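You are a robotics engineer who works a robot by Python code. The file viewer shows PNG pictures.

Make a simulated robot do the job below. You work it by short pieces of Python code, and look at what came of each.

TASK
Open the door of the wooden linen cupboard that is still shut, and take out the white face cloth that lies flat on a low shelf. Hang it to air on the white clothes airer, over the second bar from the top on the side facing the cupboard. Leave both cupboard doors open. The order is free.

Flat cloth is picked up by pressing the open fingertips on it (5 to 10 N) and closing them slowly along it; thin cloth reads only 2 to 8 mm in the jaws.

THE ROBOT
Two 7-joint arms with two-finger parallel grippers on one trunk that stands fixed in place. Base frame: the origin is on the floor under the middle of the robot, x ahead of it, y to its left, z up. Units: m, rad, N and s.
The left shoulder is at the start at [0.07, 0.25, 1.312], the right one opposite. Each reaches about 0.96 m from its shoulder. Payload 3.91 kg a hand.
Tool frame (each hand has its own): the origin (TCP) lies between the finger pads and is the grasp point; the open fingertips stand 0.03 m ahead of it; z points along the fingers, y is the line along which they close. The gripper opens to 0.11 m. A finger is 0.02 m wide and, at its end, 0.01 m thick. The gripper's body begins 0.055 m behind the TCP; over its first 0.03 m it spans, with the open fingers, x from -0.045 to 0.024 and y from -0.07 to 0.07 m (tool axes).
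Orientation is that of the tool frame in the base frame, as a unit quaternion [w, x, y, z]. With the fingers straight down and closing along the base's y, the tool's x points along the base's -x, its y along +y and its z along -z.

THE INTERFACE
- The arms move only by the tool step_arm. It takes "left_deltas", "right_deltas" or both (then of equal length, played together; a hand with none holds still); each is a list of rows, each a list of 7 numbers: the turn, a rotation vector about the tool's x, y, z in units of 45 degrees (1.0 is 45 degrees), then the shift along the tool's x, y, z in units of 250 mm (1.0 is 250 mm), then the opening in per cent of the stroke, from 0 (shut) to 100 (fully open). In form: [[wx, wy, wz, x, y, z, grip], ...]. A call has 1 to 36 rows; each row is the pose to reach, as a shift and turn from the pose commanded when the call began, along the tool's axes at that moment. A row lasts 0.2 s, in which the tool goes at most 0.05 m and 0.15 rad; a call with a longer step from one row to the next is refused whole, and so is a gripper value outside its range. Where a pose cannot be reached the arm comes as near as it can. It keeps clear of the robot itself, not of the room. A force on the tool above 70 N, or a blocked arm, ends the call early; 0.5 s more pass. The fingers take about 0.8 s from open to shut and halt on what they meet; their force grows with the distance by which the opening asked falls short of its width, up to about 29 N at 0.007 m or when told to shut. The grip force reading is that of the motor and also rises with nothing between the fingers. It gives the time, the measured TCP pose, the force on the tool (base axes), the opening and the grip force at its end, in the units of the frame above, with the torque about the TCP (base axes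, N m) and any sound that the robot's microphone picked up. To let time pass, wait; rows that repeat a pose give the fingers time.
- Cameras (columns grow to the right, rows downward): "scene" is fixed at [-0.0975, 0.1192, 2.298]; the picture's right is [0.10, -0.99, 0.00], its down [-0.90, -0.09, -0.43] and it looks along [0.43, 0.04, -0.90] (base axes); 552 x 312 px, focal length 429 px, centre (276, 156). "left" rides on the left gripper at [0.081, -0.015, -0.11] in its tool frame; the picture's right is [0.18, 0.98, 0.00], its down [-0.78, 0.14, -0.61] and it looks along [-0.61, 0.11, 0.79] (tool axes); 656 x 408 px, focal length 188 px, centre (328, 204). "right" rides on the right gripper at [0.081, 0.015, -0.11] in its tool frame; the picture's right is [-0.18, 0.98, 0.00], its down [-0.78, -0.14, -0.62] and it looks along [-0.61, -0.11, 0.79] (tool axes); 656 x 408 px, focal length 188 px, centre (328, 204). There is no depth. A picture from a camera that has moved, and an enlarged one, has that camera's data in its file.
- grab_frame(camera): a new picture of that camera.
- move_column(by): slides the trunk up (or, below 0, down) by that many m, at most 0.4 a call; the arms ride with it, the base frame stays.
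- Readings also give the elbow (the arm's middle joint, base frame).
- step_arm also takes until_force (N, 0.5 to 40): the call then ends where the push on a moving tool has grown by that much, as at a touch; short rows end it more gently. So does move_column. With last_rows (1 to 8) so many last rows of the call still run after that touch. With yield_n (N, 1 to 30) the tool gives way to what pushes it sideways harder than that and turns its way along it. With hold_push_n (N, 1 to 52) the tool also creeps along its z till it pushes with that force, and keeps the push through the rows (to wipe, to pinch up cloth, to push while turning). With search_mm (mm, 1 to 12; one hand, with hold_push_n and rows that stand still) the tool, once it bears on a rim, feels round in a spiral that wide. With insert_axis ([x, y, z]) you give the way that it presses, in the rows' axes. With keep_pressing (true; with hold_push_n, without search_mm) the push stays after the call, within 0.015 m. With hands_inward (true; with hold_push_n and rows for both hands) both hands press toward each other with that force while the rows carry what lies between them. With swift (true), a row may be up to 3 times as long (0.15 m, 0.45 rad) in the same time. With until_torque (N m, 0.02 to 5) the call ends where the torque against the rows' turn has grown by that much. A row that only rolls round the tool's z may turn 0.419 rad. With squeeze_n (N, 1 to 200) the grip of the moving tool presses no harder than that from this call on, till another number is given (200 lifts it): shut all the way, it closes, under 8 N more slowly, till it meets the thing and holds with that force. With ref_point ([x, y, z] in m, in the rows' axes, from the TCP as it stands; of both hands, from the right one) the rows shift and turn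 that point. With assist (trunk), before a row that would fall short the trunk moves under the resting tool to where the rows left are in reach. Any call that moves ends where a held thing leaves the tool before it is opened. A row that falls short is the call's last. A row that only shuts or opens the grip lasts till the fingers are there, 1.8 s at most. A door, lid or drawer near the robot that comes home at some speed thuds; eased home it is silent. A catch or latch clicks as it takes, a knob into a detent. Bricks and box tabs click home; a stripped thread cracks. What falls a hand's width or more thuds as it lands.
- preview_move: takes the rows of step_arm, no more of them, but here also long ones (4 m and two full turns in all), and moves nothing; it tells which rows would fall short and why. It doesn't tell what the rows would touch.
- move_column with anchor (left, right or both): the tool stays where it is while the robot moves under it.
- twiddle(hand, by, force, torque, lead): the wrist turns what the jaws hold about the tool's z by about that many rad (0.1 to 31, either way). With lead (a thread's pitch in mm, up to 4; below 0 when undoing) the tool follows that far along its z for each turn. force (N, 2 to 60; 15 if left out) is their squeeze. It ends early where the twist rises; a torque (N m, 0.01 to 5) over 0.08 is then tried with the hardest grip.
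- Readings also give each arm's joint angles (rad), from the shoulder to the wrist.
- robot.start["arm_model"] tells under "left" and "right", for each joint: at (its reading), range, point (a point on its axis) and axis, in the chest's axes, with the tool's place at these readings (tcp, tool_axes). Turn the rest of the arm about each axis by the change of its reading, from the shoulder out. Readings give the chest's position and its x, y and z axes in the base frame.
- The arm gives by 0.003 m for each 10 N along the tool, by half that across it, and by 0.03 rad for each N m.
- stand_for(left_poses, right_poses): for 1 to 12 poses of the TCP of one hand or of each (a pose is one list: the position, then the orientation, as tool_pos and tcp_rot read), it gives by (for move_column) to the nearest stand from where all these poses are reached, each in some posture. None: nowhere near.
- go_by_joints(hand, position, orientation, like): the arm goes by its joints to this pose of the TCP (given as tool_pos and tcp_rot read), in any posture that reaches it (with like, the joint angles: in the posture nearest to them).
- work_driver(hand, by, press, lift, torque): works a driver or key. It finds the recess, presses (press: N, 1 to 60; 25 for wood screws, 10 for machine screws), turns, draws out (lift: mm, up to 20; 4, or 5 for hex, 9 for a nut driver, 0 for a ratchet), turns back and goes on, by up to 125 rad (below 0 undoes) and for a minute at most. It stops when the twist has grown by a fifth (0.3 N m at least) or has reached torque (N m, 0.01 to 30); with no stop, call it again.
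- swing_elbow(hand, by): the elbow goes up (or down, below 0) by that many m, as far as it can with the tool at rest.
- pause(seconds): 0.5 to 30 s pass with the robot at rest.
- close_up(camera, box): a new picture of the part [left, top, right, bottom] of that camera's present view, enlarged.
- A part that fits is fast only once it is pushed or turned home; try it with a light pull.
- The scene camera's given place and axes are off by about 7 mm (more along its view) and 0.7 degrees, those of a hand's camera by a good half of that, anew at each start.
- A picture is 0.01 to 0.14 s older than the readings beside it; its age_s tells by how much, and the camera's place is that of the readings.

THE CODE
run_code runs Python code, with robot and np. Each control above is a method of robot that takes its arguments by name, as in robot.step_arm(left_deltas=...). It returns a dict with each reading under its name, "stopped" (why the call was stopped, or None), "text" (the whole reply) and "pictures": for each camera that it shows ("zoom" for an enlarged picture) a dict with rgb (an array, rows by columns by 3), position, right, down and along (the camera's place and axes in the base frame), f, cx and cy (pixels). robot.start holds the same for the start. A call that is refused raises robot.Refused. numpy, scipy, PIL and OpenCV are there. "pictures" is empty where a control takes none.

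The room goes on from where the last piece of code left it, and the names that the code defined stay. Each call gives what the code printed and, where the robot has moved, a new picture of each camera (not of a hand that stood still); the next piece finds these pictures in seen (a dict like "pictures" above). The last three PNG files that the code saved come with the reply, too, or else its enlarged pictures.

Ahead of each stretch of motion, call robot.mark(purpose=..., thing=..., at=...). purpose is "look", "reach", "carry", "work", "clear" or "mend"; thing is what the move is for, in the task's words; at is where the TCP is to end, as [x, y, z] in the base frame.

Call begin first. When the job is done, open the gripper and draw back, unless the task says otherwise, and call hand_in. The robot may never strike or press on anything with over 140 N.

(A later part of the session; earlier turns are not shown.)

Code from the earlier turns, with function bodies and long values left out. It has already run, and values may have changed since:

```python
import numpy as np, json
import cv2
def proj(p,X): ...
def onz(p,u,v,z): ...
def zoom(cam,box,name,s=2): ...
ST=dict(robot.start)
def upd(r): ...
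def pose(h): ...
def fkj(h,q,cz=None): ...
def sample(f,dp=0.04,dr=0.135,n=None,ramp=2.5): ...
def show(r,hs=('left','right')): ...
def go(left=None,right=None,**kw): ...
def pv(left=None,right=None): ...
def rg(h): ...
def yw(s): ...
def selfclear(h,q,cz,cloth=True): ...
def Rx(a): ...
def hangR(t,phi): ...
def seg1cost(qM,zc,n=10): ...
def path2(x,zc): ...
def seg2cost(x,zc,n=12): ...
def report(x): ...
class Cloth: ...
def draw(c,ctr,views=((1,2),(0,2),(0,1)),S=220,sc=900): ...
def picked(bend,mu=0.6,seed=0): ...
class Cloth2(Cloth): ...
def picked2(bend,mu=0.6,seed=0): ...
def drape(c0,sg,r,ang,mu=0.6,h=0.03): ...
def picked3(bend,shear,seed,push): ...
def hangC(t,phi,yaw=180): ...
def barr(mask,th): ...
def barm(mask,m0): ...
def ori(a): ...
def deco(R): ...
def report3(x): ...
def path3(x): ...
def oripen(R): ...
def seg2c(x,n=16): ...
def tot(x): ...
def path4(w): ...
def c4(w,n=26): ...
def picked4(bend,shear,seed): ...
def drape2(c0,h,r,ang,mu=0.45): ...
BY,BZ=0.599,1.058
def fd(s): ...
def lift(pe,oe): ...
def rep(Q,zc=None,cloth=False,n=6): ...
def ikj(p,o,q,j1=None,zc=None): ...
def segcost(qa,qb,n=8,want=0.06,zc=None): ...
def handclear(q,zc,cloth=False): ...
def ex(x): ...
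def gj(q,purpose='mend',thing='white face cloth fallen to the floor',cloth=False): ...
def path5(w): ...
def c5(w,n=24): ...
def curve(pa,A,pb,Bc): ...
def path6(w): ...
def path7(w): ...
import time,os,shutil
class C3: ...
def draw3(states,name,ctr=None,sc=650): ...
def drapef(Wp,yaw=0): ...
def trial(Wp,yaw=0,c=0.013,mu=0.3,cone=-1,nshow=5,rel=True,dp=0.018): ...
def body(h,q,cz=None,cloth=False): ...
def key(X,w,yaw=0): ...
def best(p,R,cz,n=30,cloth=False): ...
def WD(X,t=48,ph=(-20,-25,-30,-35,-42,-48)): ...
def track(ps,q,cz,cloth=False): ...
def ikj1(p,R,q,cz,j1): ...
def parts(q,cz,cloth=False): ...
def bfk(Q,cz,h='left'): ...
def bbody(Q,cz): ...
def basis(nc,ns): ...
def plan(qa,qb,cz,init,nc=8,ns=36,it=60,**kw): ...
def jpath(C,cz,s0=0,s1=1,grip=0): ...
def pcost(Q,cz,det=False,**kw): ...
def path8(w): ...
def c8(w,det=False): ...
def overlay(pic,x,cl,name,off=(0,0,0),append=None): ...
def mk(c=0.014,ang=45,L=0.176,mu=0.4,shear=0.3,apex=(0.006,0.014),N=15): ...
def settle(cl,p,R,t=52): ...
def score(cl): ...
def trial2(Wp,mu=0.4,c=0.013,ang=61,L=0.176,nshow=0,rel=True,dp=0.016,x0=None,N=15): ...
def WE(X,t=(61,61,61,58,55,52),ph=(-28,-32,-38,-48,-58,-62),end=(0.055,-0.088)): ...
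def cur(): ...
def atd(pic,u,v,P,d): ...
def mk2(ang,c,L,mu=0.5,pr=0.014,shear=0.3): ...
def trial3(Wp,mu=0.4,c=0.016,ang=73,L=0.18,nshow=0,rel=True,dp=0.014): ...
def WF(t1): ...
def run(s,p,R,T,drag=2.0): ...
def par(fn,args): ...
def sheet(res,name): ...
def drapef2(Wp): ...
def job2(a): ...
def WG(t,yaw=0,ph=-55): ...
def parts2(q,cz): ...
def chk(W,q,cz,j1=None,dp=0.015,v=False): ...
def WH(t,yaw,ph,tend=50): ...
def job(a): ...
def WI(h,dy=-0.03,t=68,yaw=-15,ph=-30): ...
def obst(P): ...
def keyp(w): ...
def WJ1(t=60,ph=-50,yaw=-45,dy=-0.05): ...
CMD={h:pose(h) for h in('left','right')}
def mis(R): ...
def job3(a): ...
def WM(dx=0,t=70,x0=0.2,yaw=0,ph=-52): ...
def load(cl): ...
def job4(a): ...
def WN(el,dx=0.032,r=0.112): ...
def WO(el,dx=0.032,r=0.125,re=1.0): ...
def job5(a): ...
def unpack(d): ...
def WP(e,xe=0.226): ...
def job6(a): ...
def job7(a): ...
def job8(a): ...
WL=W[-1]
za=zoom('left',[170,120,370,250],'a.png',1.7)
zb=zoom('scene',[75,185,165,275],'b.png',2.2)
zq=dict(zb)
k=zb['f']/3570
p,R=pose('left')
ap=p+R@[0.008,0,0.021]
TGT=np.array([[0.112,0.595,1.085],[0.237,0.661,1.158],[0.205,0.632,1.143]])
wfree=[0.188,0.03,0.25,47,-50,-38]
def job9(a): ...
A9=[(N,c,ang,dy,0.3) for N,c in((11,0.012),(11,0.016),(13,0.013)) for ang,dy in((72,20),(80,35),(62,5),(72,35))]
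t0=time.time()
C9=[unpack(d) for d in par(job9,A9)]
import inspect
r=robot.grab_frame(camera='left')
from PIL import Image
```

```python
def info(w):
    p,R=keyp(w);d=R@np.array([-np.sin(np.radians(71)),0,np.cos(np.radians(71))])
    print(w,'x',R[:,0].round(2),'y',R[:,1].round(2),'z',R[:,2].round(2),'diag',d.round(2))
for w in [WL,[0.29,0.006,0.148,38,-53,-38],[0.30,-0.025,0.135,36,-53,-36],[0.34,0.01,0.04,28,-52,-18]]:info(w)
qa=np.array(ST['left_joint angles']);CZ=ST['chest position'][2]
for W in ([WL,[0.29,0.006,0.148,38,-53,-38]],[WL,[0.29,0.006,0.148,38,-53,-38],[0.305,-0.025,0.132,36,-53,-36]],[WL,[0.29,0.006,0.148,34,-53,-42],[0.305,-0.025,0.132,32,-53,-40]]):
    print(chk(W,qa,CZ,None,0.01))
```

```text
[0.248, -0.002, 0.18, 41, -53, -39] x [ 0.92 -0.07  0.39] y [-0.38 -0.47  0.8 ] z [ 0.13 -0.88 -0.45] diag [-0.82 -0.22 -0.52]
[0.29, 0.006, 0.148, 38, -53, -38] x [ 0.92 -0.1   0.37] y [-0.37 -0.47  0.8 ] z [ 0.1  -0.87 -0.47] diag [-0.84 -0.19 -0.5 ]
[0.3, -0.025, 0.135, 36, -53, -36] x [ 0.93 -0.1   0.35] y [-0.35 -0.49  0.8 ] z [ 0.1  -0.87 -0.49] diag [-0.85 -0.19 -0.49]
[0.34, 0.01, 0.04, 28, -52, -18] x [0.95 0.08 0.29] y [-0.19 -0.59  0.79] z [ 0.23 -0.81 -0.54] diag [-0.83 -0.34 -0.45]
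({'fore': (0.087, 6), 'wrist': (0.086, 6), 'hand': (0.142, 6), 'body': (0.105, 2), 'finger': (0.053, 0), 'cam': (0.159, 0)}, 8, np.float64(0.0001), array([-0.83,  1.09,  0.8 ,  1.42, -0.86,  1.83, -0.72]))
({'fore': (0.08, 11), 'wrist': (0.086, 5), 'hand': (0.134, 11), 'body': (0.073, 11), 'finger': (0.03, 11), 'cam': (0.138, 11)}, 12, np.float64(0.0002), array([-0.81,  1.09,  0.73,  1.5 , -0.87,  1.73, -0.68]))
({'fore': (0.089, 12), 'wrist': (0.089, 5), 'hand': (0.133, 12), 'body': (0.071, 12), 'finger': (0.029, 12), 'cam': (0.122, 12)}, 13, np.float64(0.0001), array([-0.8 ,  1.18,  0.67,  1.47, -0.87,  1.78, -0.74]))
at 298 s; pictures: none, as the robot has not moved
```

```python
def ev(w,j1=-0.95):
    p,R=keyp(w);q=ikj1(p,R,qa,CZ,j1)
    pp=parts2(q,CZ);up=parts(q,None)['upper']
    d=R@np.array([-np.sin(np.radians(71)),0,np.cos(np.radians(71))])
    return q,pp,up,R[:,1],d
for pos in ([0.29,0.006,0.148],[0.305,-0.02,0.13],[0.34,0.0,0.06]):
    print(pos)
    for t,ph,yw in [(38,-53,-38),(38,-60,-38),(38,-66,-38),(30,-60,-38),(30,-66,-30),(38,-66,-28),(38,-72,-28),(30,-72,-20),(25,-66,-30)]:
        try:
            q,pp,up,n,d=ev(pos+[t,ph,yw]);print(' ',t,ph,yw,q.round(2),{k:v for k,v in pp.items()},up,'n',n.round(2),'d',d.round(2))
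        except Exception as e:print(' ',t,ph,yw,e)
```

```text
[0.29, 0.006, 0.148]
  38 -53 -38 [-0.95  1.15  0.82  1.42 -0.78  1.77 -0.78] {'fore': 0.099, 'wrist': 0.086, 'hand': 0.142, 'body': 0.106, 'finger': 0.06, 'cam': 0.17} 0.06397917574317274 n [-0.37 -0.47  0.8 ] d [-0.84 -0.19 -0.5 ]
  38 -60 -38 [-0.95  1.2   0.73  1.36 -0.68  1.81 -0.77] {'fore': 0.087, 'wrist': 0.074, 'hand': 0.135, 'body': 0.116, 'finger': 0.062, 'cam': 0.168} 0.06536453499079822 n [-0.31 -0.39  0.87] d [-0.88 -0.24 -0.42]
  38 -66 -38 [-0.95  1.25  0.64  1.3  -0.57  1.84 -0.77] {'fore': 0.081, 'wrist': 0.068, 'hand': 0.132, 'body': 0.124, 'finger': 0.063, 'cam': 0.164} 0.06822082606477822 n [-0.25 -0.32  0.91] d [-0.9  -0.27 -0.34]
  30 -60 -38 [-0.95  1.28  0.69  1.34 -0.71  1.86 -0.8 ] {'fore': 0.092, 'wrist': 0.079, 'hand': 0.138, 'body': 0.111, 'finger': 0.06, 'cam': 0.161} 0.071569240684447 n [-0.31 -0.39  0.87] d [-0.92 -0.11 -0.38]
  30 -66 -30 [-0.95  1.24  0.67  1.32 -0.62  1.83 -0.7 ] {'fore': 0.083, 'wrist': 0.07, 'hand': 0.133, 'body': 0.121, 'finger': 0.062, 'cam': 0.165} 0.06753577612844566 n [-0.2  -0.35  0.91] d [-0.91 -0.27 -0.31]
  38 -66 -28 [-0.95  1.13  0.75  1.37 -0.61  1.75 -0.63] {'fore': 0.086, 'wrist': 0.073, 'hand': 0.135, 'body': 0.117, 'finger': 0.061, 'cam': 0.152} 0.06286817674458442 n [-0.19 -0.36  0.91] d [-0.84 -0.42 -0.34]
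  38 -72 -28 [-0.95  1.17  0.67  1.31 -0.51  1.78 -0.63] {'fore': 0.082, 'wrist': 0.069, 'hand': 0.133, 'body': 0.124, 'finger': 0.062, 'cam': 0.151} 0.06307924343452606 n [-0.15 -0.27  0.95] d [-0.86 -0.45 -0.26]
  30 -72 -20 [-0.95  1.16  0.7   1.33 -0.54  1.77 -0.58] {'fore': 0.083, 'wrist': 0.07, 'hand': 0.133, 'body': 0.122, 'finger': 0.062, 'cam': 0.151} 0.06302726964048416 n [-0.11 -0.29  0.95] d [-0.86 -0.45 -0.23]
  25 -66 -30 [-0.95  1.3   0.63  1.3  -0.62  1.87 -0.73] {'fore': 0.085, 'wrist': 0.072, 'hand': 0.134, 'body': 0.118, 'finger': 0.062, 'cam': 0.171} 0.07283594268209825 n [-0.2  -0.35  0.91] d [-0.94 -0.19 -0.28]
[0.305, -0.02, 0.13]
  38 -53 -38 [-0.95  1.17  0.74  1.48 -0.76  1.67 -0.79] {'fore': 0.1, 'wrist': 0.11, 'hand': 0.14, 'body': 0.08, 'finger': 0.035, 'cam': 0.143} 0.06378641963019721 n [-0.37 -0.47  0.8 ] d [-0.84 -0.19 -0.5 ]
  38 -60 -38 [-0.95  1.23  0.65  1.41 -0.64  1.7  -0.79] {'fore': 0.105, 'wrist': 0.101, 'hand': 0.147, 'body': 0.09, 'finger': 0.036, 'cam': 0.149} 0.06627258773906058 n [-0.31 -0.39  0.87] d [-0.88 -0.24 -0.42]
  38 -66 -38 [-0.95  1.29  0.55  1.35 -0.53  1.74 -0.8 ] {'fore': 0.109, 'wrist': 0.096, 'hand': 0.152, 'body': 0.098, 'finger': 0.037, 'cam': 0.153} 0.07075785034691245 n [-0.25 -0.32  0.91] d [-0.9  -0.27 -0.34]
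  30 -60 -38 [-0.95  1.32  0.6   1.38 -0.67  1.75 -0.82] {'fore': 0.117, 'wrist': 0.104, 'hand': 0.145, 'body': 0.086, 'finger': 0.035, 'cam': 0.133} 0.07468199835696115 n [-0.31 -0.39  0.87] d [-0.92 -0.11 -0.38]
  30 -66 -30 [-0.95  1.28  0.59  1.37 -0.58  1.73 -0.73] {'fore': 0.11, 'wrist': 0.097, 'hand': 0.15, 'body': 0.095, 'finger': 0.037, 'cam': 0.153} 0.06954524290874403 n [-0.2  -0.35  0.91] d [-0.91 -0.27 -0.31]
  38 -66 -28 [-0.95  1.15  0.67  1.42 -0.58  1.65 -0.66] {'fore': 0.097, 'wrist': 0.101, 'hand': 0.149, 'body': 0.091, 'finger': 0.035, 'cam': 0.169} 0.062411530760742163 n [-0.19 -0.36  0.91] d [-0.84 -0.42 -0.34]
  38 -72 -28 [-0.95  1.2   0.59  1.37 -0.47  1.68 -0.67] {'fore': 0.101, 'wrist': 0.099, 'hand': 0.153, 'body': 0.098, 'finger': 0.036, 'cam': 0.174} 0.06351965512368743 n [-0.15 -0.27  0.95] d [-0.86 -0.45 -0.26]
  30 -72 -20 [-0.95  1.19  0.61  1.38 -0.5   1.68 -0.61] {'fore': 0.1, 'wrist': 0.099, 'hand': 0.152, 'body': 0.096, 'finger': 0.036, 'cam': 0.173} 0.06324103187116115 n [-0.11 -0.29  0.95] d [-0.86 -0.45 -0.23]
  25 -66 -30 [-0.95  1.34  0.54  1.35 -0.57  1.76 -0.76] {'fore': 0.112, 'wrist': 0.099, 'hand': 0.149, 'body': 0.093, 'finger': 0.036, 'cam': 0.143} 0.07674550494344046 n [-0.2  -0.35  0.91] d [-0.94 -0.19 -0.28]
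[0.34, 0.0, 0.06]
  38 -53 -38 [-0.76  1.45  0.13  1.23 -0.45  1.51 -1.12] {'fore': 0.11, 'wrist': 0.097, 'hand': 0.131, 'body': 0.106, 'finger': 0.047, 'cam': 0.163} 0.08477744351853095 n [-0.37 -0.47  0.8 ] d [-0.84 -0.19 -0.5 ]
  38 -60 -38 [-0.42  1.22  0.13  1.14 -0.73  1.75 -0.88] {'fore': 0.066, 'wrist': 0.098, 'hand': 0.115, 'body': 0.099, 'finger': 0.044, 'cam': 0.144} 0.020237102286385998 n [-0.31 -0.39  0.87] d [-0.88 -0.24 -0.42]
  38 -66 -38 [-0.3   1.2   0.02  1.06 -0.7   1.83 -0.83] {'fore': 0.058, 'wrist': 0.082, 'hand': 0.102, 'body': 0.095, 'finger': 0.044, 'cam': 0.128} 0.010994714828284936 n [-0.25 -0.32  0.91] d [-0.9  -0.27 -0.34]
  30 -60 -38 [-0.25  1.27 -0.08  1.11 -0.77  1.8  -0.9 ] {'fore': 0.075, 'wrist': 0.099, 'hand': 0.121, 'body': 0.102, 'finger': 0.043, 'cam': 0.147} 0.02989859459292176 n [-0.31 -0.39  0.87] d [-0.92 -0.11 -0.38]
  30 -66 -30 [-0.33  1.23  0.03  1.09 -0.7   1.8  -0.79] {'fore': 0.065, 'wrist': 0.09, 'hand': 0.107, 'body': 0.097, 'finger': 0.045, 'cam': 0.129} 0.018425219332389768 n [-0.2  -0.35  0.91] d [-0.91 -0.27 -0.31]
  38 -66 -28 [-0.57  1.38 -0.06  1.15 -0.32  1.58 -0.96] {'fore': 0.097, 'wrist': 0.084, 'hand': 0.105, 'body': 0.097, 'finger': 0.042, 'cam': 0.121} 0.0629907382142835 n [-0.19 -0.36  0.91] d [-0.84 -0.42 -0.34]
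  38 -72 -28 [-0.42  1.14  0.16  1.08 -0.62  1.77 -0.7 ] {'fore': 0.05, 'wrist': 0.066, 'hand': 0.092, 'body': 0.094, 'finger': 0.043, 'cam': 0.105} 0.0016763981703584035 n [-0.15 -0.27  0.95] d [-0.86 -0.45 -0.26]
  30 -72 -20 [-0.44  1.15  0.17  1.1  -0.63  1.75 -0.67] {'fore': 0.054, 'wrist': 0.071, 'hand': 0.096, 'body': 0.095, 'finger': 0.043, 'cam': 0.106} 0.006320789613348275 n [-0.11 -0.29  0.95] d [-0.86 -0.45 -0.23]
  25 -66 -30 [-0.2   1.25 -0.12  1.06 -0.73  1.84 -0.81] {'fore': 0.068, 'wrist': 0.093, 'hand': 0.11, 'body': 0.098, 'finger': 0.043, 'cam': 0.134} 0.02242732011293027 n [-0.2  -0.35  0.91] d [-0.94 -0.19 -0.28]
at 298 s; pictures: none, as the robot has not moved
```

```python
qa=np.array(ST['left_joint angles'])
W=[WL,[0.272,0.011,0.163,40,-54,-38],[0.295,0.012,0.142,38,-55,-38]]
print(chk(W,qa,CZ,None,0.01))
ps=sample(drapef2(W),dp=0.007,dr=0.05);print(len(ps))
t=pv(left=ps)
robot.mark(purpose="carry",thing="white face cloth",at=[float(x) for x in ps[-1][0].round(3)])
r=go(left=ps);WL=W[-1]
print(parts(np.array(ST['left_joint angles']),None)['upper'])
z1=zoom('left',[170,120,370,250],'zl.png',2)
z2=zoom('scene',[75,175,175,265],'zs.png',2)
```

```text
({'fore': (0.088, 6), 'wrist': (0.075, 8), 'hand': (0.134, 5), 'body': (0.107, 0), 'finger': (0.054, 0), 'cam': (0.16, 0)}, 9, np.float64(0.0001), array([-0.79,  1.13,  0.73,  1.37, -0.83,  1.84, -0.74]))
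12
every row is in reach
t 301.1 stopped None
left tool_pos=[0.2924, 0.6366, 1.2125] tcp_rot=[0.508, 0.841, -0.129, 0.134] force=[0.1, 0.3, 0.1] wrist_torque=[0.08, 0.05, 0.07] grip_width=0.0029 finger_force=29.1 joint angles=[-0.792, 1.11, 0.75, 1.372, -0.838, 1.847, -0.735] elbow=[-0.0374, 0.6115, 1.3596]
chest [0.0022, 0.0003, 1.4881] [-0.924, 0.016]
["left joints allow a turn about the tool's z of: [2.269, -3.84]"]
0.043121036890297205
at 302 s; pictures: scene, left, zl.png, zs.png
```

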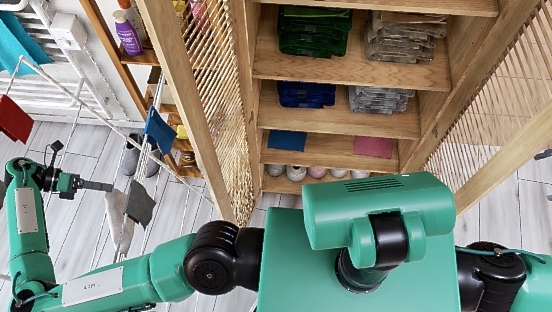

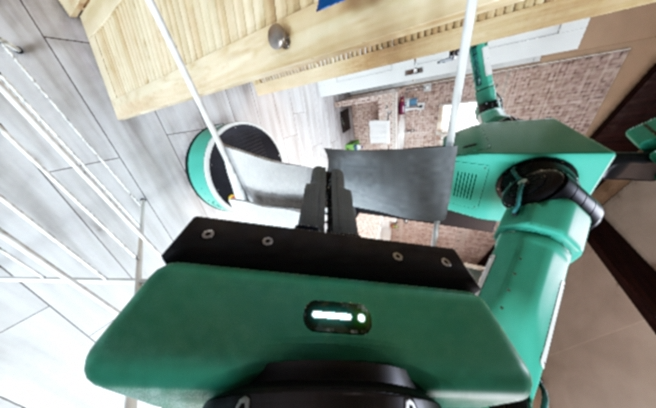

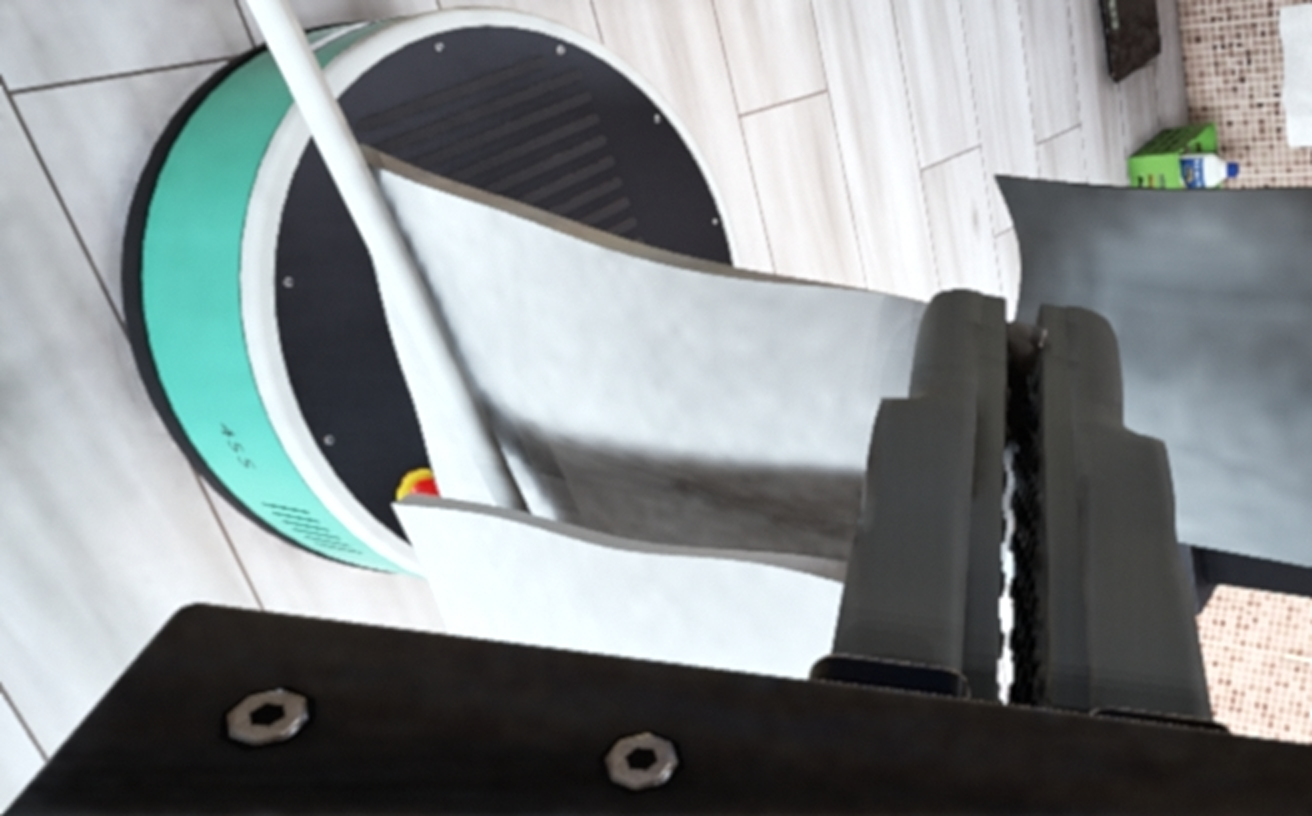

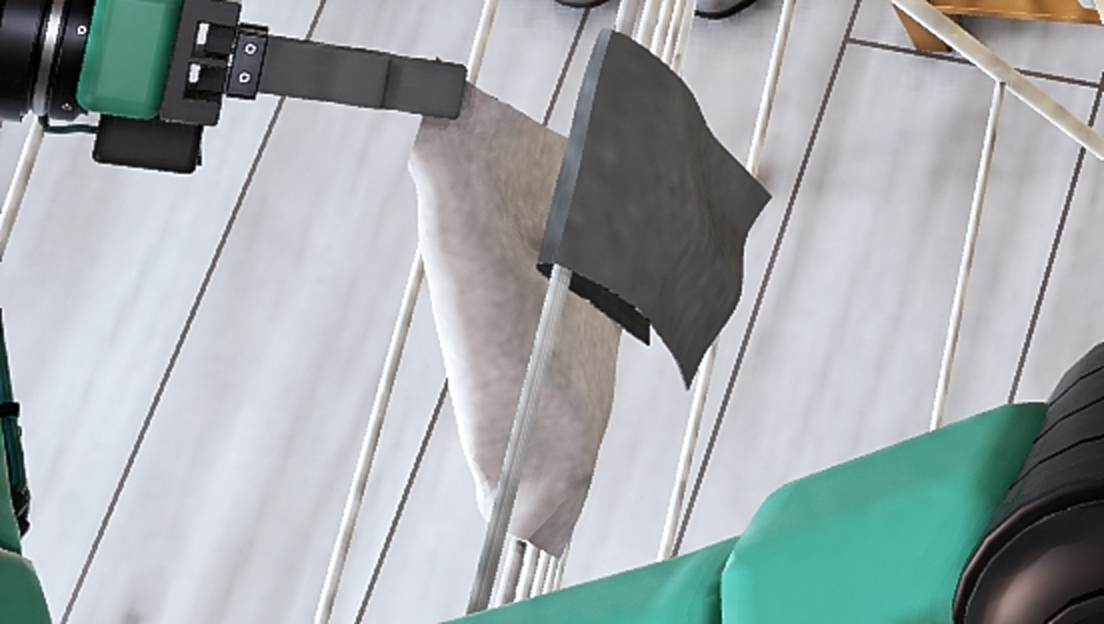

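```python
def fixs(z):
    k=z['f']/3570;q=dict(z);q['cx']=z['cx']-15*k;q['cy']=z['cy']+49*k;return q
zs=fixs(z2)
def drawbar(z,name,xs=np.arange(0.06,0.42,0.02),extra=[]):
    im=z['rgb'].copy()
    for x in xs:
        u,v=proj(z,np.array([x,0.600,1.056]))[:2]
        cv2.circle(im,(int(u),int(v)),3,(255,0,0),-1);cv2.putText(im,f"{x:.2f}",(int(u)+5,int(v)),0,0.45,(255,0,0),1)
    for P in extra:
        u,v=proj(z,np.array(P))[:2];cv2.circle(im,(int(u),int(v)),4,(0,0,255),-1)
    Image.fromarray(im).save(name)
p,R=pose('left');A=p+R@np.array([0.008,0,0.021]);print('A',A.round(3))
drawbar(zs,'zs.png',extra=[A]);drawbar(z1,'zl.png',extra=[A])
print('O',atd(z1,372,155,A,0.172),'I',atd(z1,395,502,A,0.172))
```

```text
A [0.302 0.617 1.206]
O [0.321 0.583 1.038] I [0.256 0.615 1.04 ]
at 302 s; pictures: zs.png, zl.png
```

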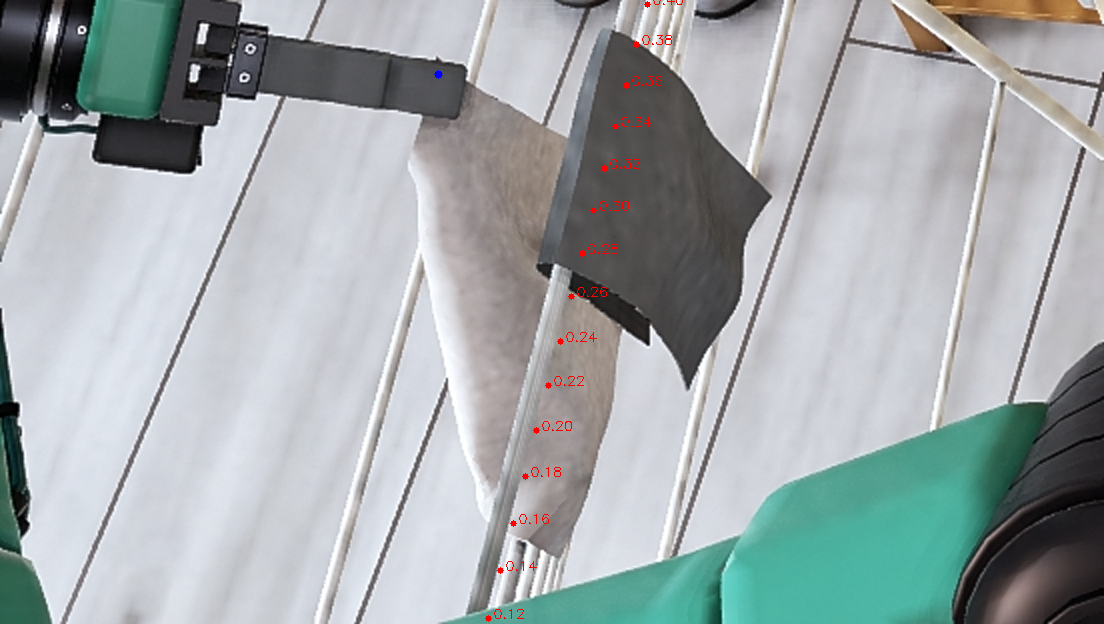

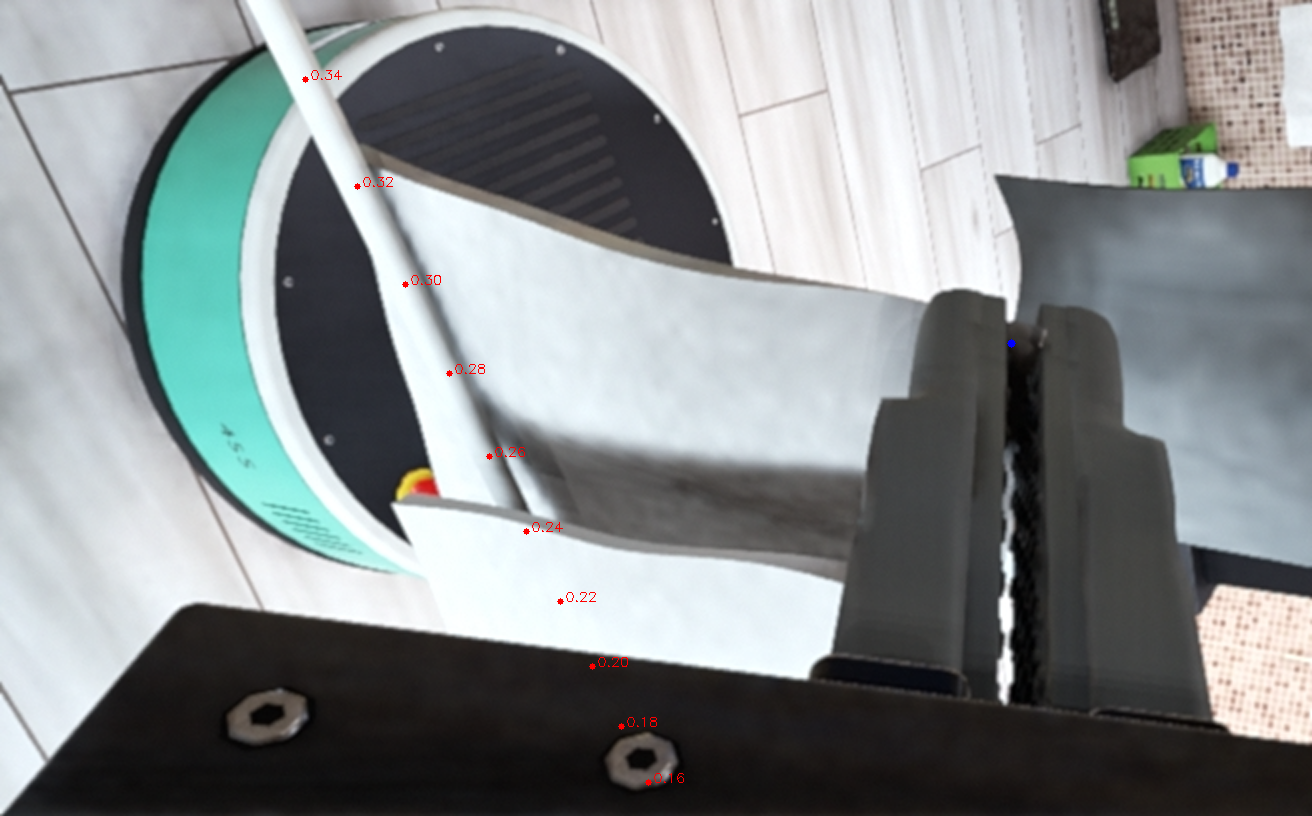

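```python
qa=np.array(ST['left_joint angles'])
def chk2(W,q,j1=None,dp=0.015):
    ps=sample(drapef2(W),dp=dp,dr=0.1)
    if j1 is not None:q=ikj1(ps[0][0],ps[0][1],q,CZ,j1)
    Q,w,me,mg=track(ps,q,CZ)
    for i in range(0,len(ps),2):print(i,(ps[i][0]+0.03*ps[i][1][:,2]-[0,BY,BZ]).round(3),Q[i].round(2),parts2(Q[i],CZ),round(parts(Q[i],None)['upper'],3))
    print('me',me)
W=[WL,[0.322,0.010,0.108,35,-54,-30],[0.34,0.010,0.065,30,-52,-22],[0.345,0.015,0.04,28,-52,-18],[0.345,0.035,0.02,28,-52,-14]]
chk2(W,qa);chk2(W,qa,-0.95)
for j in (-0.79,-0.9,-1.0,-1.1):
    q=ikj1(*keyp(WL),qa,CZ,j);print(j,q.round(2),parts2(q,CZ),parts(q,None)['upper'],fkj('left',q,CZ)[2][3] if False else '')
```

```text
0 [0.297 0.012 0.14 ] [-0.78  1.12  0.73  1.37 -0.84  1.83 -0.73] {'fore': 0.086, 'wrist': 0.076, 'hand': 0.134, 'body': 0.114, 'finger': 0.067, 'cam': 0.167} 0.042
2 [0.313 0.01  0.121] [-0.75  1.13  0.66  1.35 -0.84  1.75 -0.73] {'fore': 0.083, 'wrist': 0.08, 'hand': 0.14, 'body': 0.111, 'finger': 0.066, 'cam': 0.167} 0.038
4 [0.329 0.01  0.095] [-0.7   1.13  0.58  1.33 -0.86  1.67 -0.72] {'fore': 0.078, 'wrist': 0.087, 'hand': 0.149, 'body': 0.106, 'finger': 0.065, 'cam': 0.17} 0.032
6 [0.34  0.01  0.066] [-0.65  1.14  0.48  1.31 -0.88  1.59 -0.72] {'fore': 0.072, 'wrist': 0.098, 'hand': 0.143, 'body': 0.1, 'finger': 0.053, 'cam': 0.164} 0.027
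8 [0.345 0.016 0.038] [-0.59  1.13  0.39  1.26 -0.89  1.54 -0.73] {'fore': 0.064, 'wrist': 0.104, 'hand': 0.12, 'body': 0.098, 'finger': 0.031, 'cam': 0.137} 0.018
10 [0.345 0.033 0.022] [-0.54  1.12  0.35  1.18 -0.89  1.53 -0.75] {'fore': 0.058, 'wrist': 0.093, 'hand': 0.098, 'body': 0.078, 'finger': 0.034, 'cam': 0.112} 0.011
me 0.0001452161054146673
0 [0.297 0.012 0.14 ] [-0.95  1.2   0.75  1.37 -0.73  1.76 -0.81] {'fore': 0.089, 'wrist': 0.076, 'hand': 0.134, 'body': 0.114, 'finger': 0.067, 'cam': 0.167} 0.065
2 [0.313 0.01  0.121] [-0.92  1.21  0.68  1.35 -0.71  1.67 -0.81] {'fore': 0.093, 'wrist': 0.08, 'hand': 0.14, 'body': 0.111, 'finger': 0.066, 'cam': 0.167} 0.062
4 [0.329 0.01  0.095] [-0.88  1.24  0.57  1.33 -0.7   1.57 -0.82] {'fore': 0.1, 'wrist': 0.087, 'hand': 0.149, 'body': 0.106, 'finger': 0.065, 'cam': 0.17} 0.06
6 [0.34  0.01  0.066] [-0.82  1.26  0.45  1.31 -0.7   1.48 -0.83] {'fore': 0.101, 'wrist': 0.098, 'hand': 0.143, 'body': 0.1, 'finger': 0.053, 'cam': 0.164} 0.057
8 [0.345 0.016 0.038] [-0.73  1.27  0.3   1.26 -0.67  1.43 -0.85] {'fore': 0.096, 'wrist': 0.104, 'hand': 0.12, 'body': 0.098, 'finger': 0.031, 'cam': 0.137} 0.051
10 [0.345 0.033 0.022] [-0.65  1.26  0.22  1.18 -0.66  1.42 -0.86] {'fore': 0.088, 'wrist': 0.093, 'hand': 0.098, 'body': 0.078, 'finger': 0.034, 'cam': 0.112} 0.043
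me 0.00017384722376037083
-0.79 [-0.79  1.12  0.73  1.37 -0.83  1.84 -0.74] {'fore': 0.087, 'wrist': 0.075, 'hand': 0.134, 'body': 0.115, 'finger': 0.067, 'cam': 0.167} 0.04344749656073479 
-0.9 [-0.9   1.17  0.75  1.37 -0.76  1.79 -0.79] {'fore': 0.088, 'wrist': 0.075, 'hand': 0.134, 'body': 0.115, 'finger': 0.067, 'cam': 0.167} 0.058704342777778924 
-1.0 [-1.    1.21  0.77  1.37 -0.7   1.75 -0.83] {'fore': 0.088, 'wrist': 0.075, 'hand': 0.134, 'body': 0.115, 'finger': 0.067, 'cam': 0.167} 0.0708637988889475 
-1.1 [-1.1   1.25  0.8   1.37 -0.65  1.72 -0.87] {'fore': 0.088, 'wrist': 0.075, 'hand': 0.134, 'body': 0.115, 'finger': 0.067, 'cam': 0.167} 0.08165337864254613
at 302 s; pictures: none, as the robot has not moved
```

```python
robot.mark(purpose="carry",thing="white face cloth",at=[float(x) for x in keyp([0.34,0.010,0.065,30,-52,-22])[0].round(3)])
r=upd(robot.swing_elbow(hand='left',by=0.055));show(r,['left'])
CMD['left']=pose('left');CZ=ST['chest position'][2]
qa=np.array(ST['left_joint angles'])
W=[WL,[0.322,0.010,0.108,35,-54,-30],[0.34,0.010,0.068,30,-52,-22]]
chk2(W,qa)
ps=sample(drapef2(W),dp=0.008,dr=0.05);print(len(ps))
t=pv(left=ps)
if 'every row' in t and qa[0]<-0.95:
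    r=go(left=ps);WL=W[-1]
    print(parts(np.array(ST['left_joint angles']),None)['upper'])
    z1=zoom('left',[150,90,390,250],'zl.png',2)
    z2=zoom('scene',[75,165,175,255],'zs.png',2)
```

```text
t 302.5 stopped None
left tool_pos=[0.2922, 0.6365, 1.2121] tcp_rot=[0.507, 0.842, -0.129, 0.131] force=[0.0, 0.4, 0.0] wrist_torque=[0.09, -0.03, 0.04] grip_width=0.0029 finger_force=28.9 joint angles=[-1.051, 1.216, 0.794, 1.372, -0.681, 1.737, -0.853] elbow=[-0.0329, 0.6281, 1.4143]
chest [0.0021, 0.0003, 1.4884] [-0.924, 0.016]
[]
0 [0.297 0.012 0.14 ] [-1.04  1.23  0.78  1.36 -0.68  1.72 -0.85] {'fore': 0.089, 'wrist': 0.076, 'hand': 0.134, 'body': 0.114, 'finger': 0.067, 'cam': 0.167} 0.076
2 [0.311 0.011 0.124] [-1.02  1.25  0.71  1.35 -0.66  1.65 -0.85] {'fore': 0.092, 'wrist': 0.079, 'hand': 0.139, 'body': 0.111, 'finger': 0.066, 'cam': 0.167} 0.075
4 [0.325 0.01  0.102] [-0.99  1.28  0.62  1.34 -0.63  1.56 -0.86] {'fore': 0.098, 'wrist': 0.085, 'hand': 0.146, 'body': 0.107, 'finger': 0.065, 'cam': 0.169} 0.073
6 [0.337 0.01  0.078] [-0.96  1.31  0.52  1.32 -0.61  1.47 -0.88] {'fore': 0.106, 'wrist': 0.093, 'hand': 0.15, 'body': 0.102, 'finger': 0.064, 'cam': 0.172} 0.073
8 [0.34  0.01  0.068] [-0.94  1.32  0.48  1.32 -0.6   1.44 -0.88] {'fore': 0.11, 'wrist': 0.097, 'hand': 0.144, 'body': 0.1, 'finger': 0.054, 'cam': 0.165} 0.073
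me 0.00014547723926217475
13
every row is in reach
t 305.7 stopped None
left tool_pos=[0.3354, 0.6352, 1.1426] tcp_rot=[0.461, 0.874, -0.055, 0.146] force=[-1.1, -0.2, 0.6] wrist_torque=[-0.01, -0.02, -0.03] grip_width=0.0029 finger_force=29.0 joint angles=[-0.773, 1.213, 0.48, 1.314, -0.766, 1.527, -0.784] elbow=[-0.01, 0.6276, 1.3811]
chest [0.0024, 0.0004, 1.4885] [-0.924, 0.016]
["left joints allow a turn about the tool's z of: [2.443, -3.84]"]
0.04762513423394537
at 306 s; pictures: scene, left, zl.png, zs.png
```

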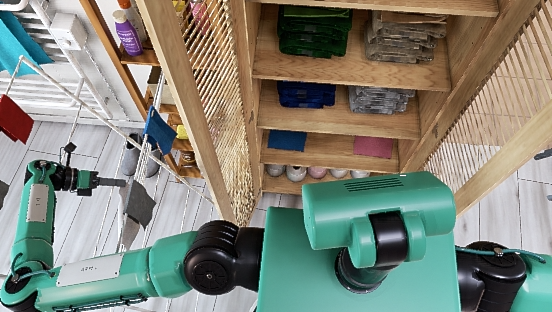

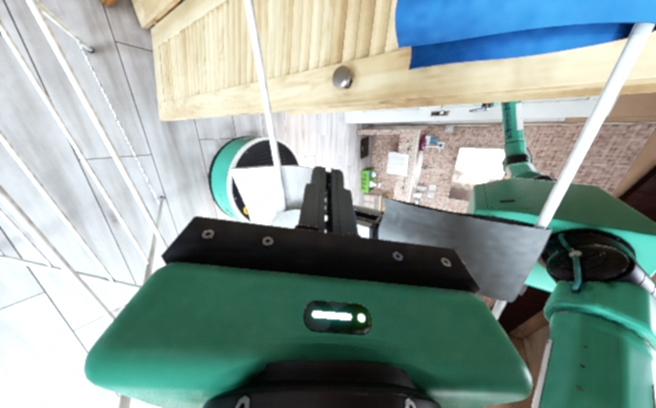

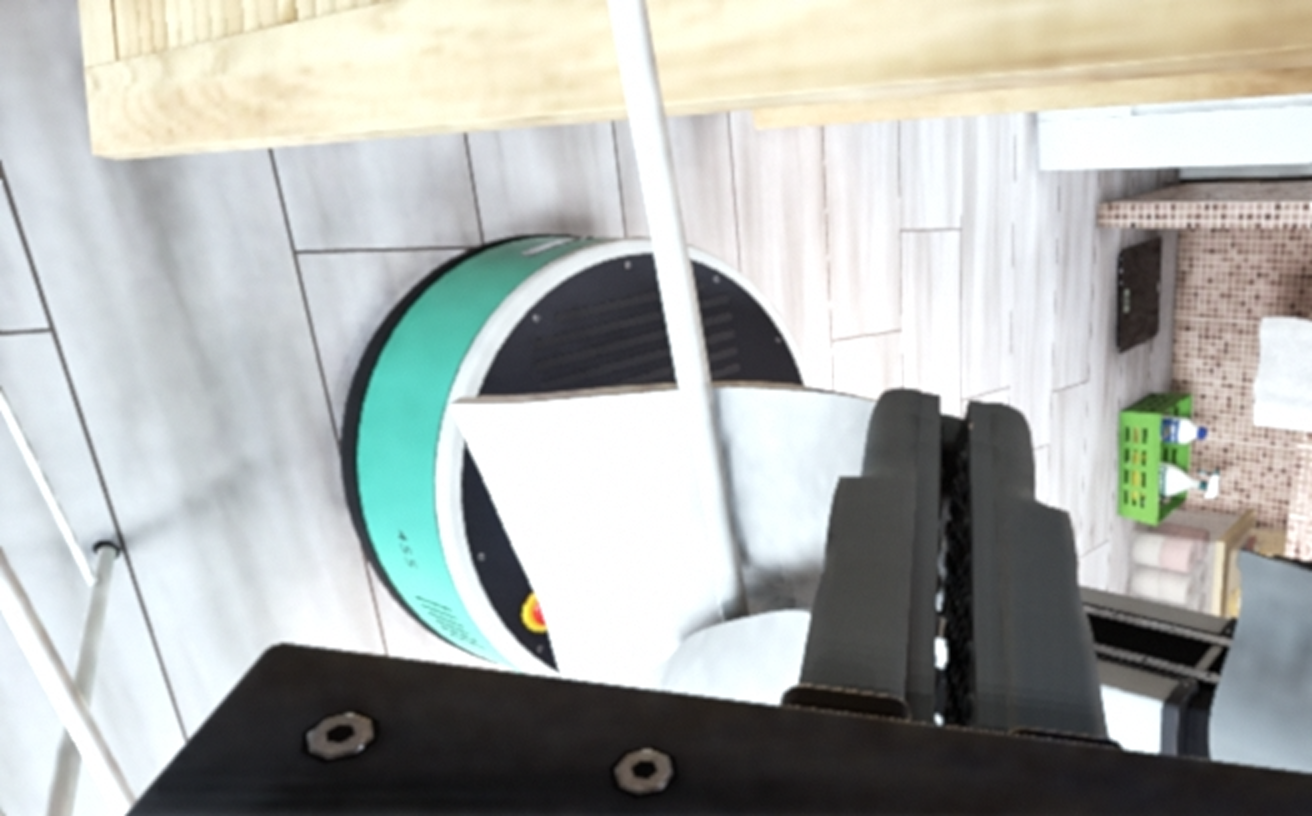

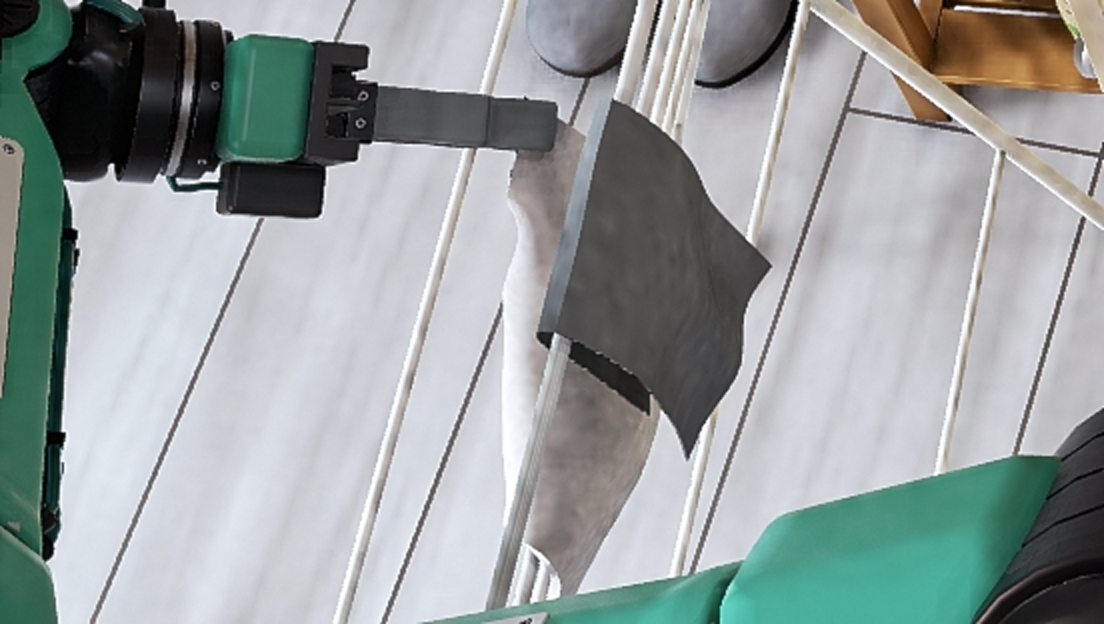

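```python
zs=fixs(z2)
p,R=pose('left');A=p+R@np.array([0.008,0,0.021]);print('A',A.round(3))
print('O',atd(z1,455,402,A,0.168),atd(z1,455,402,A,0.160))
z3=zoom('scene',[105,195,150,255],'zs2.png',2)
z3=fixs(z3)
drawbar(z3,'zs2.png',extra=[A])
drawbar(z1,'zl.png',extra=[A])
```

```text
A [0.347 0.618 1.134]
O [0.331 0.606 0.967] [0.333 0.61  0.975]
at 306 s; pictures: zs2.png, zl.png
```

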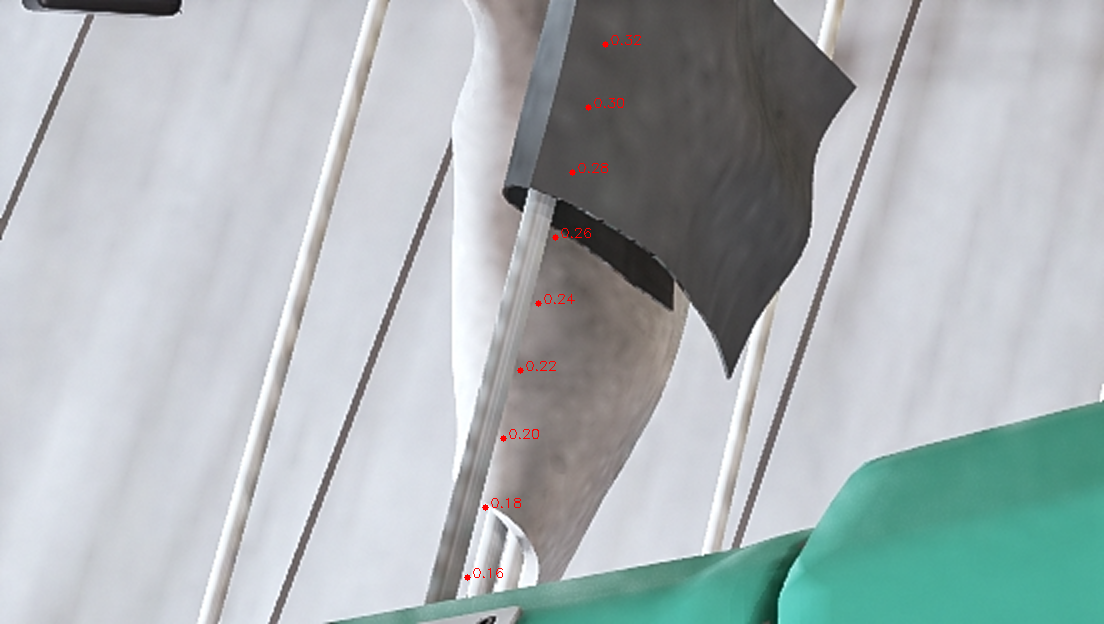

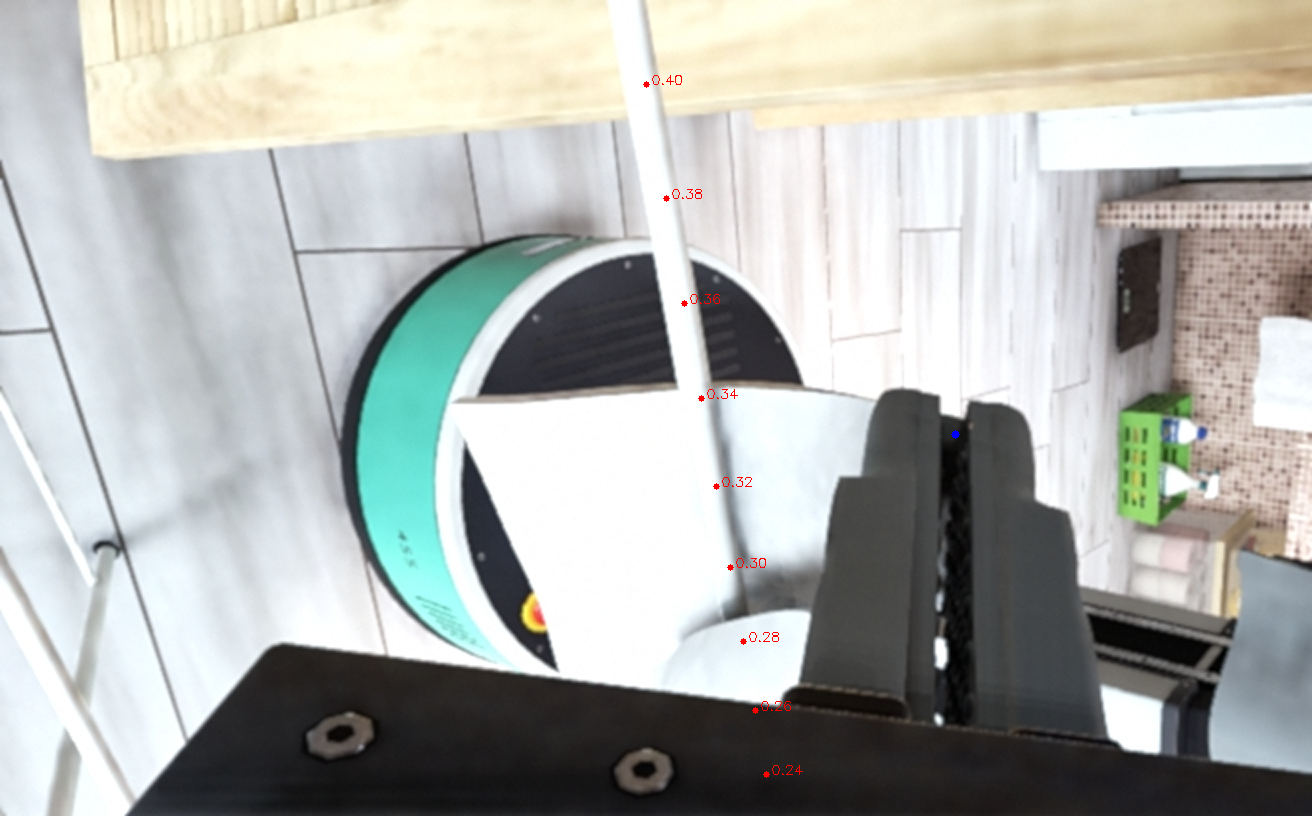

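```python
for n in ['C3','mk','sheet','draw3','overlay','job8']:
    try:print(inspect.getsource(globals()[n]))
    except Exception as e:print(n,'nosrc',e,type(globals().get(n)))
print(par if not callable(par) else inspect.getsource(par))
import os,time; print(os.cpu_count())
for z in (1.02,1.0,0.98):print(onz(z3,540,612,z).round(3))
```

```text
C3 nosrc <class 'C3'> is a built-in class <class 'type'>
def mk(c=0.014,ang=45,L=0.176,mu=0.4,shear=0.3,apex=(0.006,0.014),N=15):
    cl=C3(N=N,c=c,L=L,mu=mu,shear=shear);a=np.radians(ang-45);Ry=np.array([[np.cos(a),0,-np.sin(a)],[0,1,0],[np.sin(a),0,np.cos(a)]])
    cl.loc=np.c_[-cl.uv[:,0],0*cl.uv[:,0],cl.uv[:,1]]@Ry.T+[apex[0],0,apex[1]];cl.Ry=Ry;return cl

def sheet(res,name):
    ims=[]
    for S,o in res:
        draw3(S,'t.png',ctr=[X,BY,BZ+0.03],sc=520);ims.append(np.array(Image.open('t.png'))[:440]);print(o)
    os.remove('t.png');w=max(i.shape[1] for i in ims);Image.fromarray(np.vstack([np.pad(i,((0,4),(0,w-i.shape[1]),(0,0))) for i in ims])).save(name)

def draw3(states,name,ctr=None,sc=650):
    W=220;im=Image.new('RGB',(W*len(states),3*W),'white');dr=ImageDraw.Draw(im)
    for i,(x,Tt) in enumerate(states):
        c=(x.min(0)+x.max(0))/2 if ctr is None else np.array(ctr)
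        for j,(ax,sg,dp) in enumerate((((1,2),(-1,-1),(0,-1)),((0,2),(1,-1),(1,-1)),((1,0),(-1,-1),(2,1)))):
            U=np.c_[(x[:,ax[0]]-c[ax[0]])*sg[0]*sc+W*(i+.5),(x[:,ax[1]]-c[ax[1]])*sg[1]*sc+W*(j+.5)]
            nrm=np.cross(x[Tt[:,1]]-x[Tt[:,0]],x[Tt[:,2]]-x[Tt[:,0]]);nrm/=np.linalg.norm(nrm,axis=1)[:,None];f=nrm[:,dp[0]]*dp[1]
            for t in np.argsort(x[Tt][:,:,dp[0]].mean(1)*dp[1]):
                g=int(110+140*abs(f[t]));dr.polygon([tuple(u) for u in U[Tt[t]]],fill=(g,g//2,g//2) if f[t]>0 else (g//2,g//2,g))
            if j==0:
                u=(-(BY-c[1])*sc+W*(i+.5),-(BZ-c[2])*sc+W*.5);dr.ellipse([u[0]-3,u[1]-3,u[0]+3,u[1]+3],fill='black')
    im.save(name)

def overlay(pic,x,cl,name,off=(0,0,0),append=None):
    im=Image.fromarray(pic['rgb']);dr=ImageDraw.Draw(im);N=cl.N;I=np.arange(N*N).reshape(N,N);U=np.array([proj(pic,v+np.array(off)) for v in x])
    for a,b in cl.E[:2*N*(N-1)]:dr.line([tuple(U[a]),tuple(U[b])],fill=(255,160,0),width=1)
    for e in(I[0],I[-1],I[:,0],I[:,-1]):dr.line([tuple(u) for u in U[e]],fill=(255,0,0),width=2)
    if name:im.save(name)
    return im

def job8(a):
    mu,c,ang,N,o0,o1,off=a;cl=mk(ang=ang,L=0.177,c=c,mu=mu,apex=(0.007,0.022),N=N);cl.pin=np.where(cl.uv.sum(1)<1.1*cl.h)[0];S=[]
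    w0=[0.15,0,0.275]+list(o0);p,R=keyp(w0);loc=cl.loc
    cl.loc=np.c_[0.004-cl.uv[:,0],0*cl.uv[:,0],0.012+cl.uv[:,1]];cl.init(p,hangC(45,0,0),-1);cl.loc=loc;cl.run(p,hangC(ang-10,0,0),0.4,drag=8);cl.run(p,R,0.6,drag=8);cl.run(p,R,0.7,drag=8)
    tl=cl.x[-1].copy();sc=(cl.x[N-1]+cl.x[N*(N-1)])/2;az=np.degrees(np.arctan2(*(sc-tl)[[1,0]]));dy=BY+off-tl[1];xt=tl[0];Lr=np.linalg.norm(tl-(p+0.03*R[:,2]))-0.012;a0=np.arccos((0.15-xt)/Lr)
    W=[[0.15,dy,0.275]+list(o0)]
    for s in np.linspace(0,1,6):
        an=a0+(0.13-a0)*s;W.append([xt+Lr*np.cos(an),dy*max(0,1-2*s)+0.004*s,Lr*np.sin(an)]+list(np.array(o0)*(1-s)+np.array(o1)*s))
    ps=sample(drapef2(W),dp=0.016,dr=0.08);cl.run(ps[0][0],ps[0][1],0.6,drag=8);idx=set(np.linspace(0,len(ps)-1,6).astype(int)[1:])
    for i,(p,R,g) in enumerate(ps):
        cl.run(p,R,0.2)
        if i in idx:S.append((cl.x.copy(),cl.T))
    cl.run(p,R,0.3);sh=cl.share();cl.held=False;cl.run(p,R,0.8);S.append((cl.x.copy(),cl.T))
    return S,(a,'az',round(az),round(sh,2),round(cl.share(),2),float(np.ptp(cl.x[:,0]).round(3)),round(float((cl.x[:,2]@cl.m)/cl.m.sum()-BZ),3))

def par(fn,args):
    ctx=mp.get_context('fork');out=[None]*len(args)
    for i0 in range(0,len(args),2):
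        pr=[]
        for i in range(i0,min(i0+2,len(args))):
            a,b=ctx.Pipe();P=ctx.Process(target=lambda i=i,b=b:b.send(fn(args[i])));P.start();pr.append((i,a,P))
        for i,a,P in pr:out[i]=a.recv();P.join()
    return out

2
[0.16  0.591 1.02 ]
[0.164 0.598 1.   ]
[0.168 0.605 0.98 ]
at 306 s; pictures: none, as the robot has not moved
```

```python
BYr,BZr=0.600,1.056
def mkstr(s_,mu=0.4,c=0.014,N=15,L=0.175,w=None):
    cl=mk(ang=71,L=L,c=c,mu=mu,apex=(0.008,0.021),N=N);cl.bar=np.array([BYr,BZr]);cl.pin=np.where(cl.uv.sum(1)<1.1*cl.h)[0]
    p,R=keyp(w or WL);A=p+R@np.array([0.008,0,0.021]);e=np.array([L,L-s_]);D=np.linalg.norm(e);e/=D;n=np.array([-e[1],e[0]])
    dz=A[2]-(BZr+0.012);C=np.array([A[0]-np.sqrt(D*D-dz*dz)+0.004,BYr,BZr+0.012]);eh=(C-A)/np.linalg.norm(C-A);dn=np.array([-eh[2],0,eh[0]]);dn/=np.linalg.norm(dn)
    a=cl.uv@e*np.linalg.norm(C-A)/D;d=cl.uv@n;r=0.011;ad=np.abs(d);th=np.minimum(ad/r,np.pi/2)
    X=A+a[:,None]*eh+(r*(1-np.cos(th))+np.maximum(0,ad-r*np.pi/2))[:,None]*dn;X[:,1]+=-np.sign(d)*r*np.sin(th)
    X[:,1]-=(A[1]-BYr)*(1-a/D)*np.clip(d/0.05,0,1)
    cl.x=X;cl.v=0*X;cl.run(p,R,0.25,drag=40);cl.run(p,R,0.6,drag=8);return cl
def jobA(a):
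    cl=mkstr(*a);return cl.x.copy(),cl.v.copy(),cl.share()
t0=time.time();args=[(0.05,0.5),(0.065,0.5),(0.08,0.5),(0.095,0.5)];res=par(jobA,args);print(time.time()-t0)
cl0=mk(ang=71,L=0.175,N=15);ims=[]
for a,(x,v,sh) in zip(args,res):
    print(a,'I',x[15*14].round(3),'O',x[14].round(3),'T',x[-1].round(3),round(sh,2))
    i1=np.array(overlay(z3,x,cl0,None))[:,380:880];i2=cv2.resize(np.array(overlay(z1,x,cl0,None))[300:816,400:1000],None,fx=500/600,fy=500/600)
    ims.append(np.vstack([i1,i2]))
Image.fromarray(np.hstack(ims)).save('fit.png')
```

```text
7.945484399795532
(0.05, 0.5) I [0.247 0.613 0.997] O [0.312 0.602 0.966] T [0.141 0.596 1.008] 0.44
(0.065, 0.5) I [0.206 0.631 1.034] O [0.373 0.597 0.966] T [0.2   0.595 0.939] 0.3
(0.08, 0.5) I [0.179 0.611 1.08 ] O [0.398 0.597 0.973] T [0.231 0.594 0.919] 0.25
(0.095, 0.5) I [0.194 0.594 1.051] O [0.433 0.594 0.991] T [0.283 0.592 0.9  ] 0.18
at 306 s; pictures: fit.png
```

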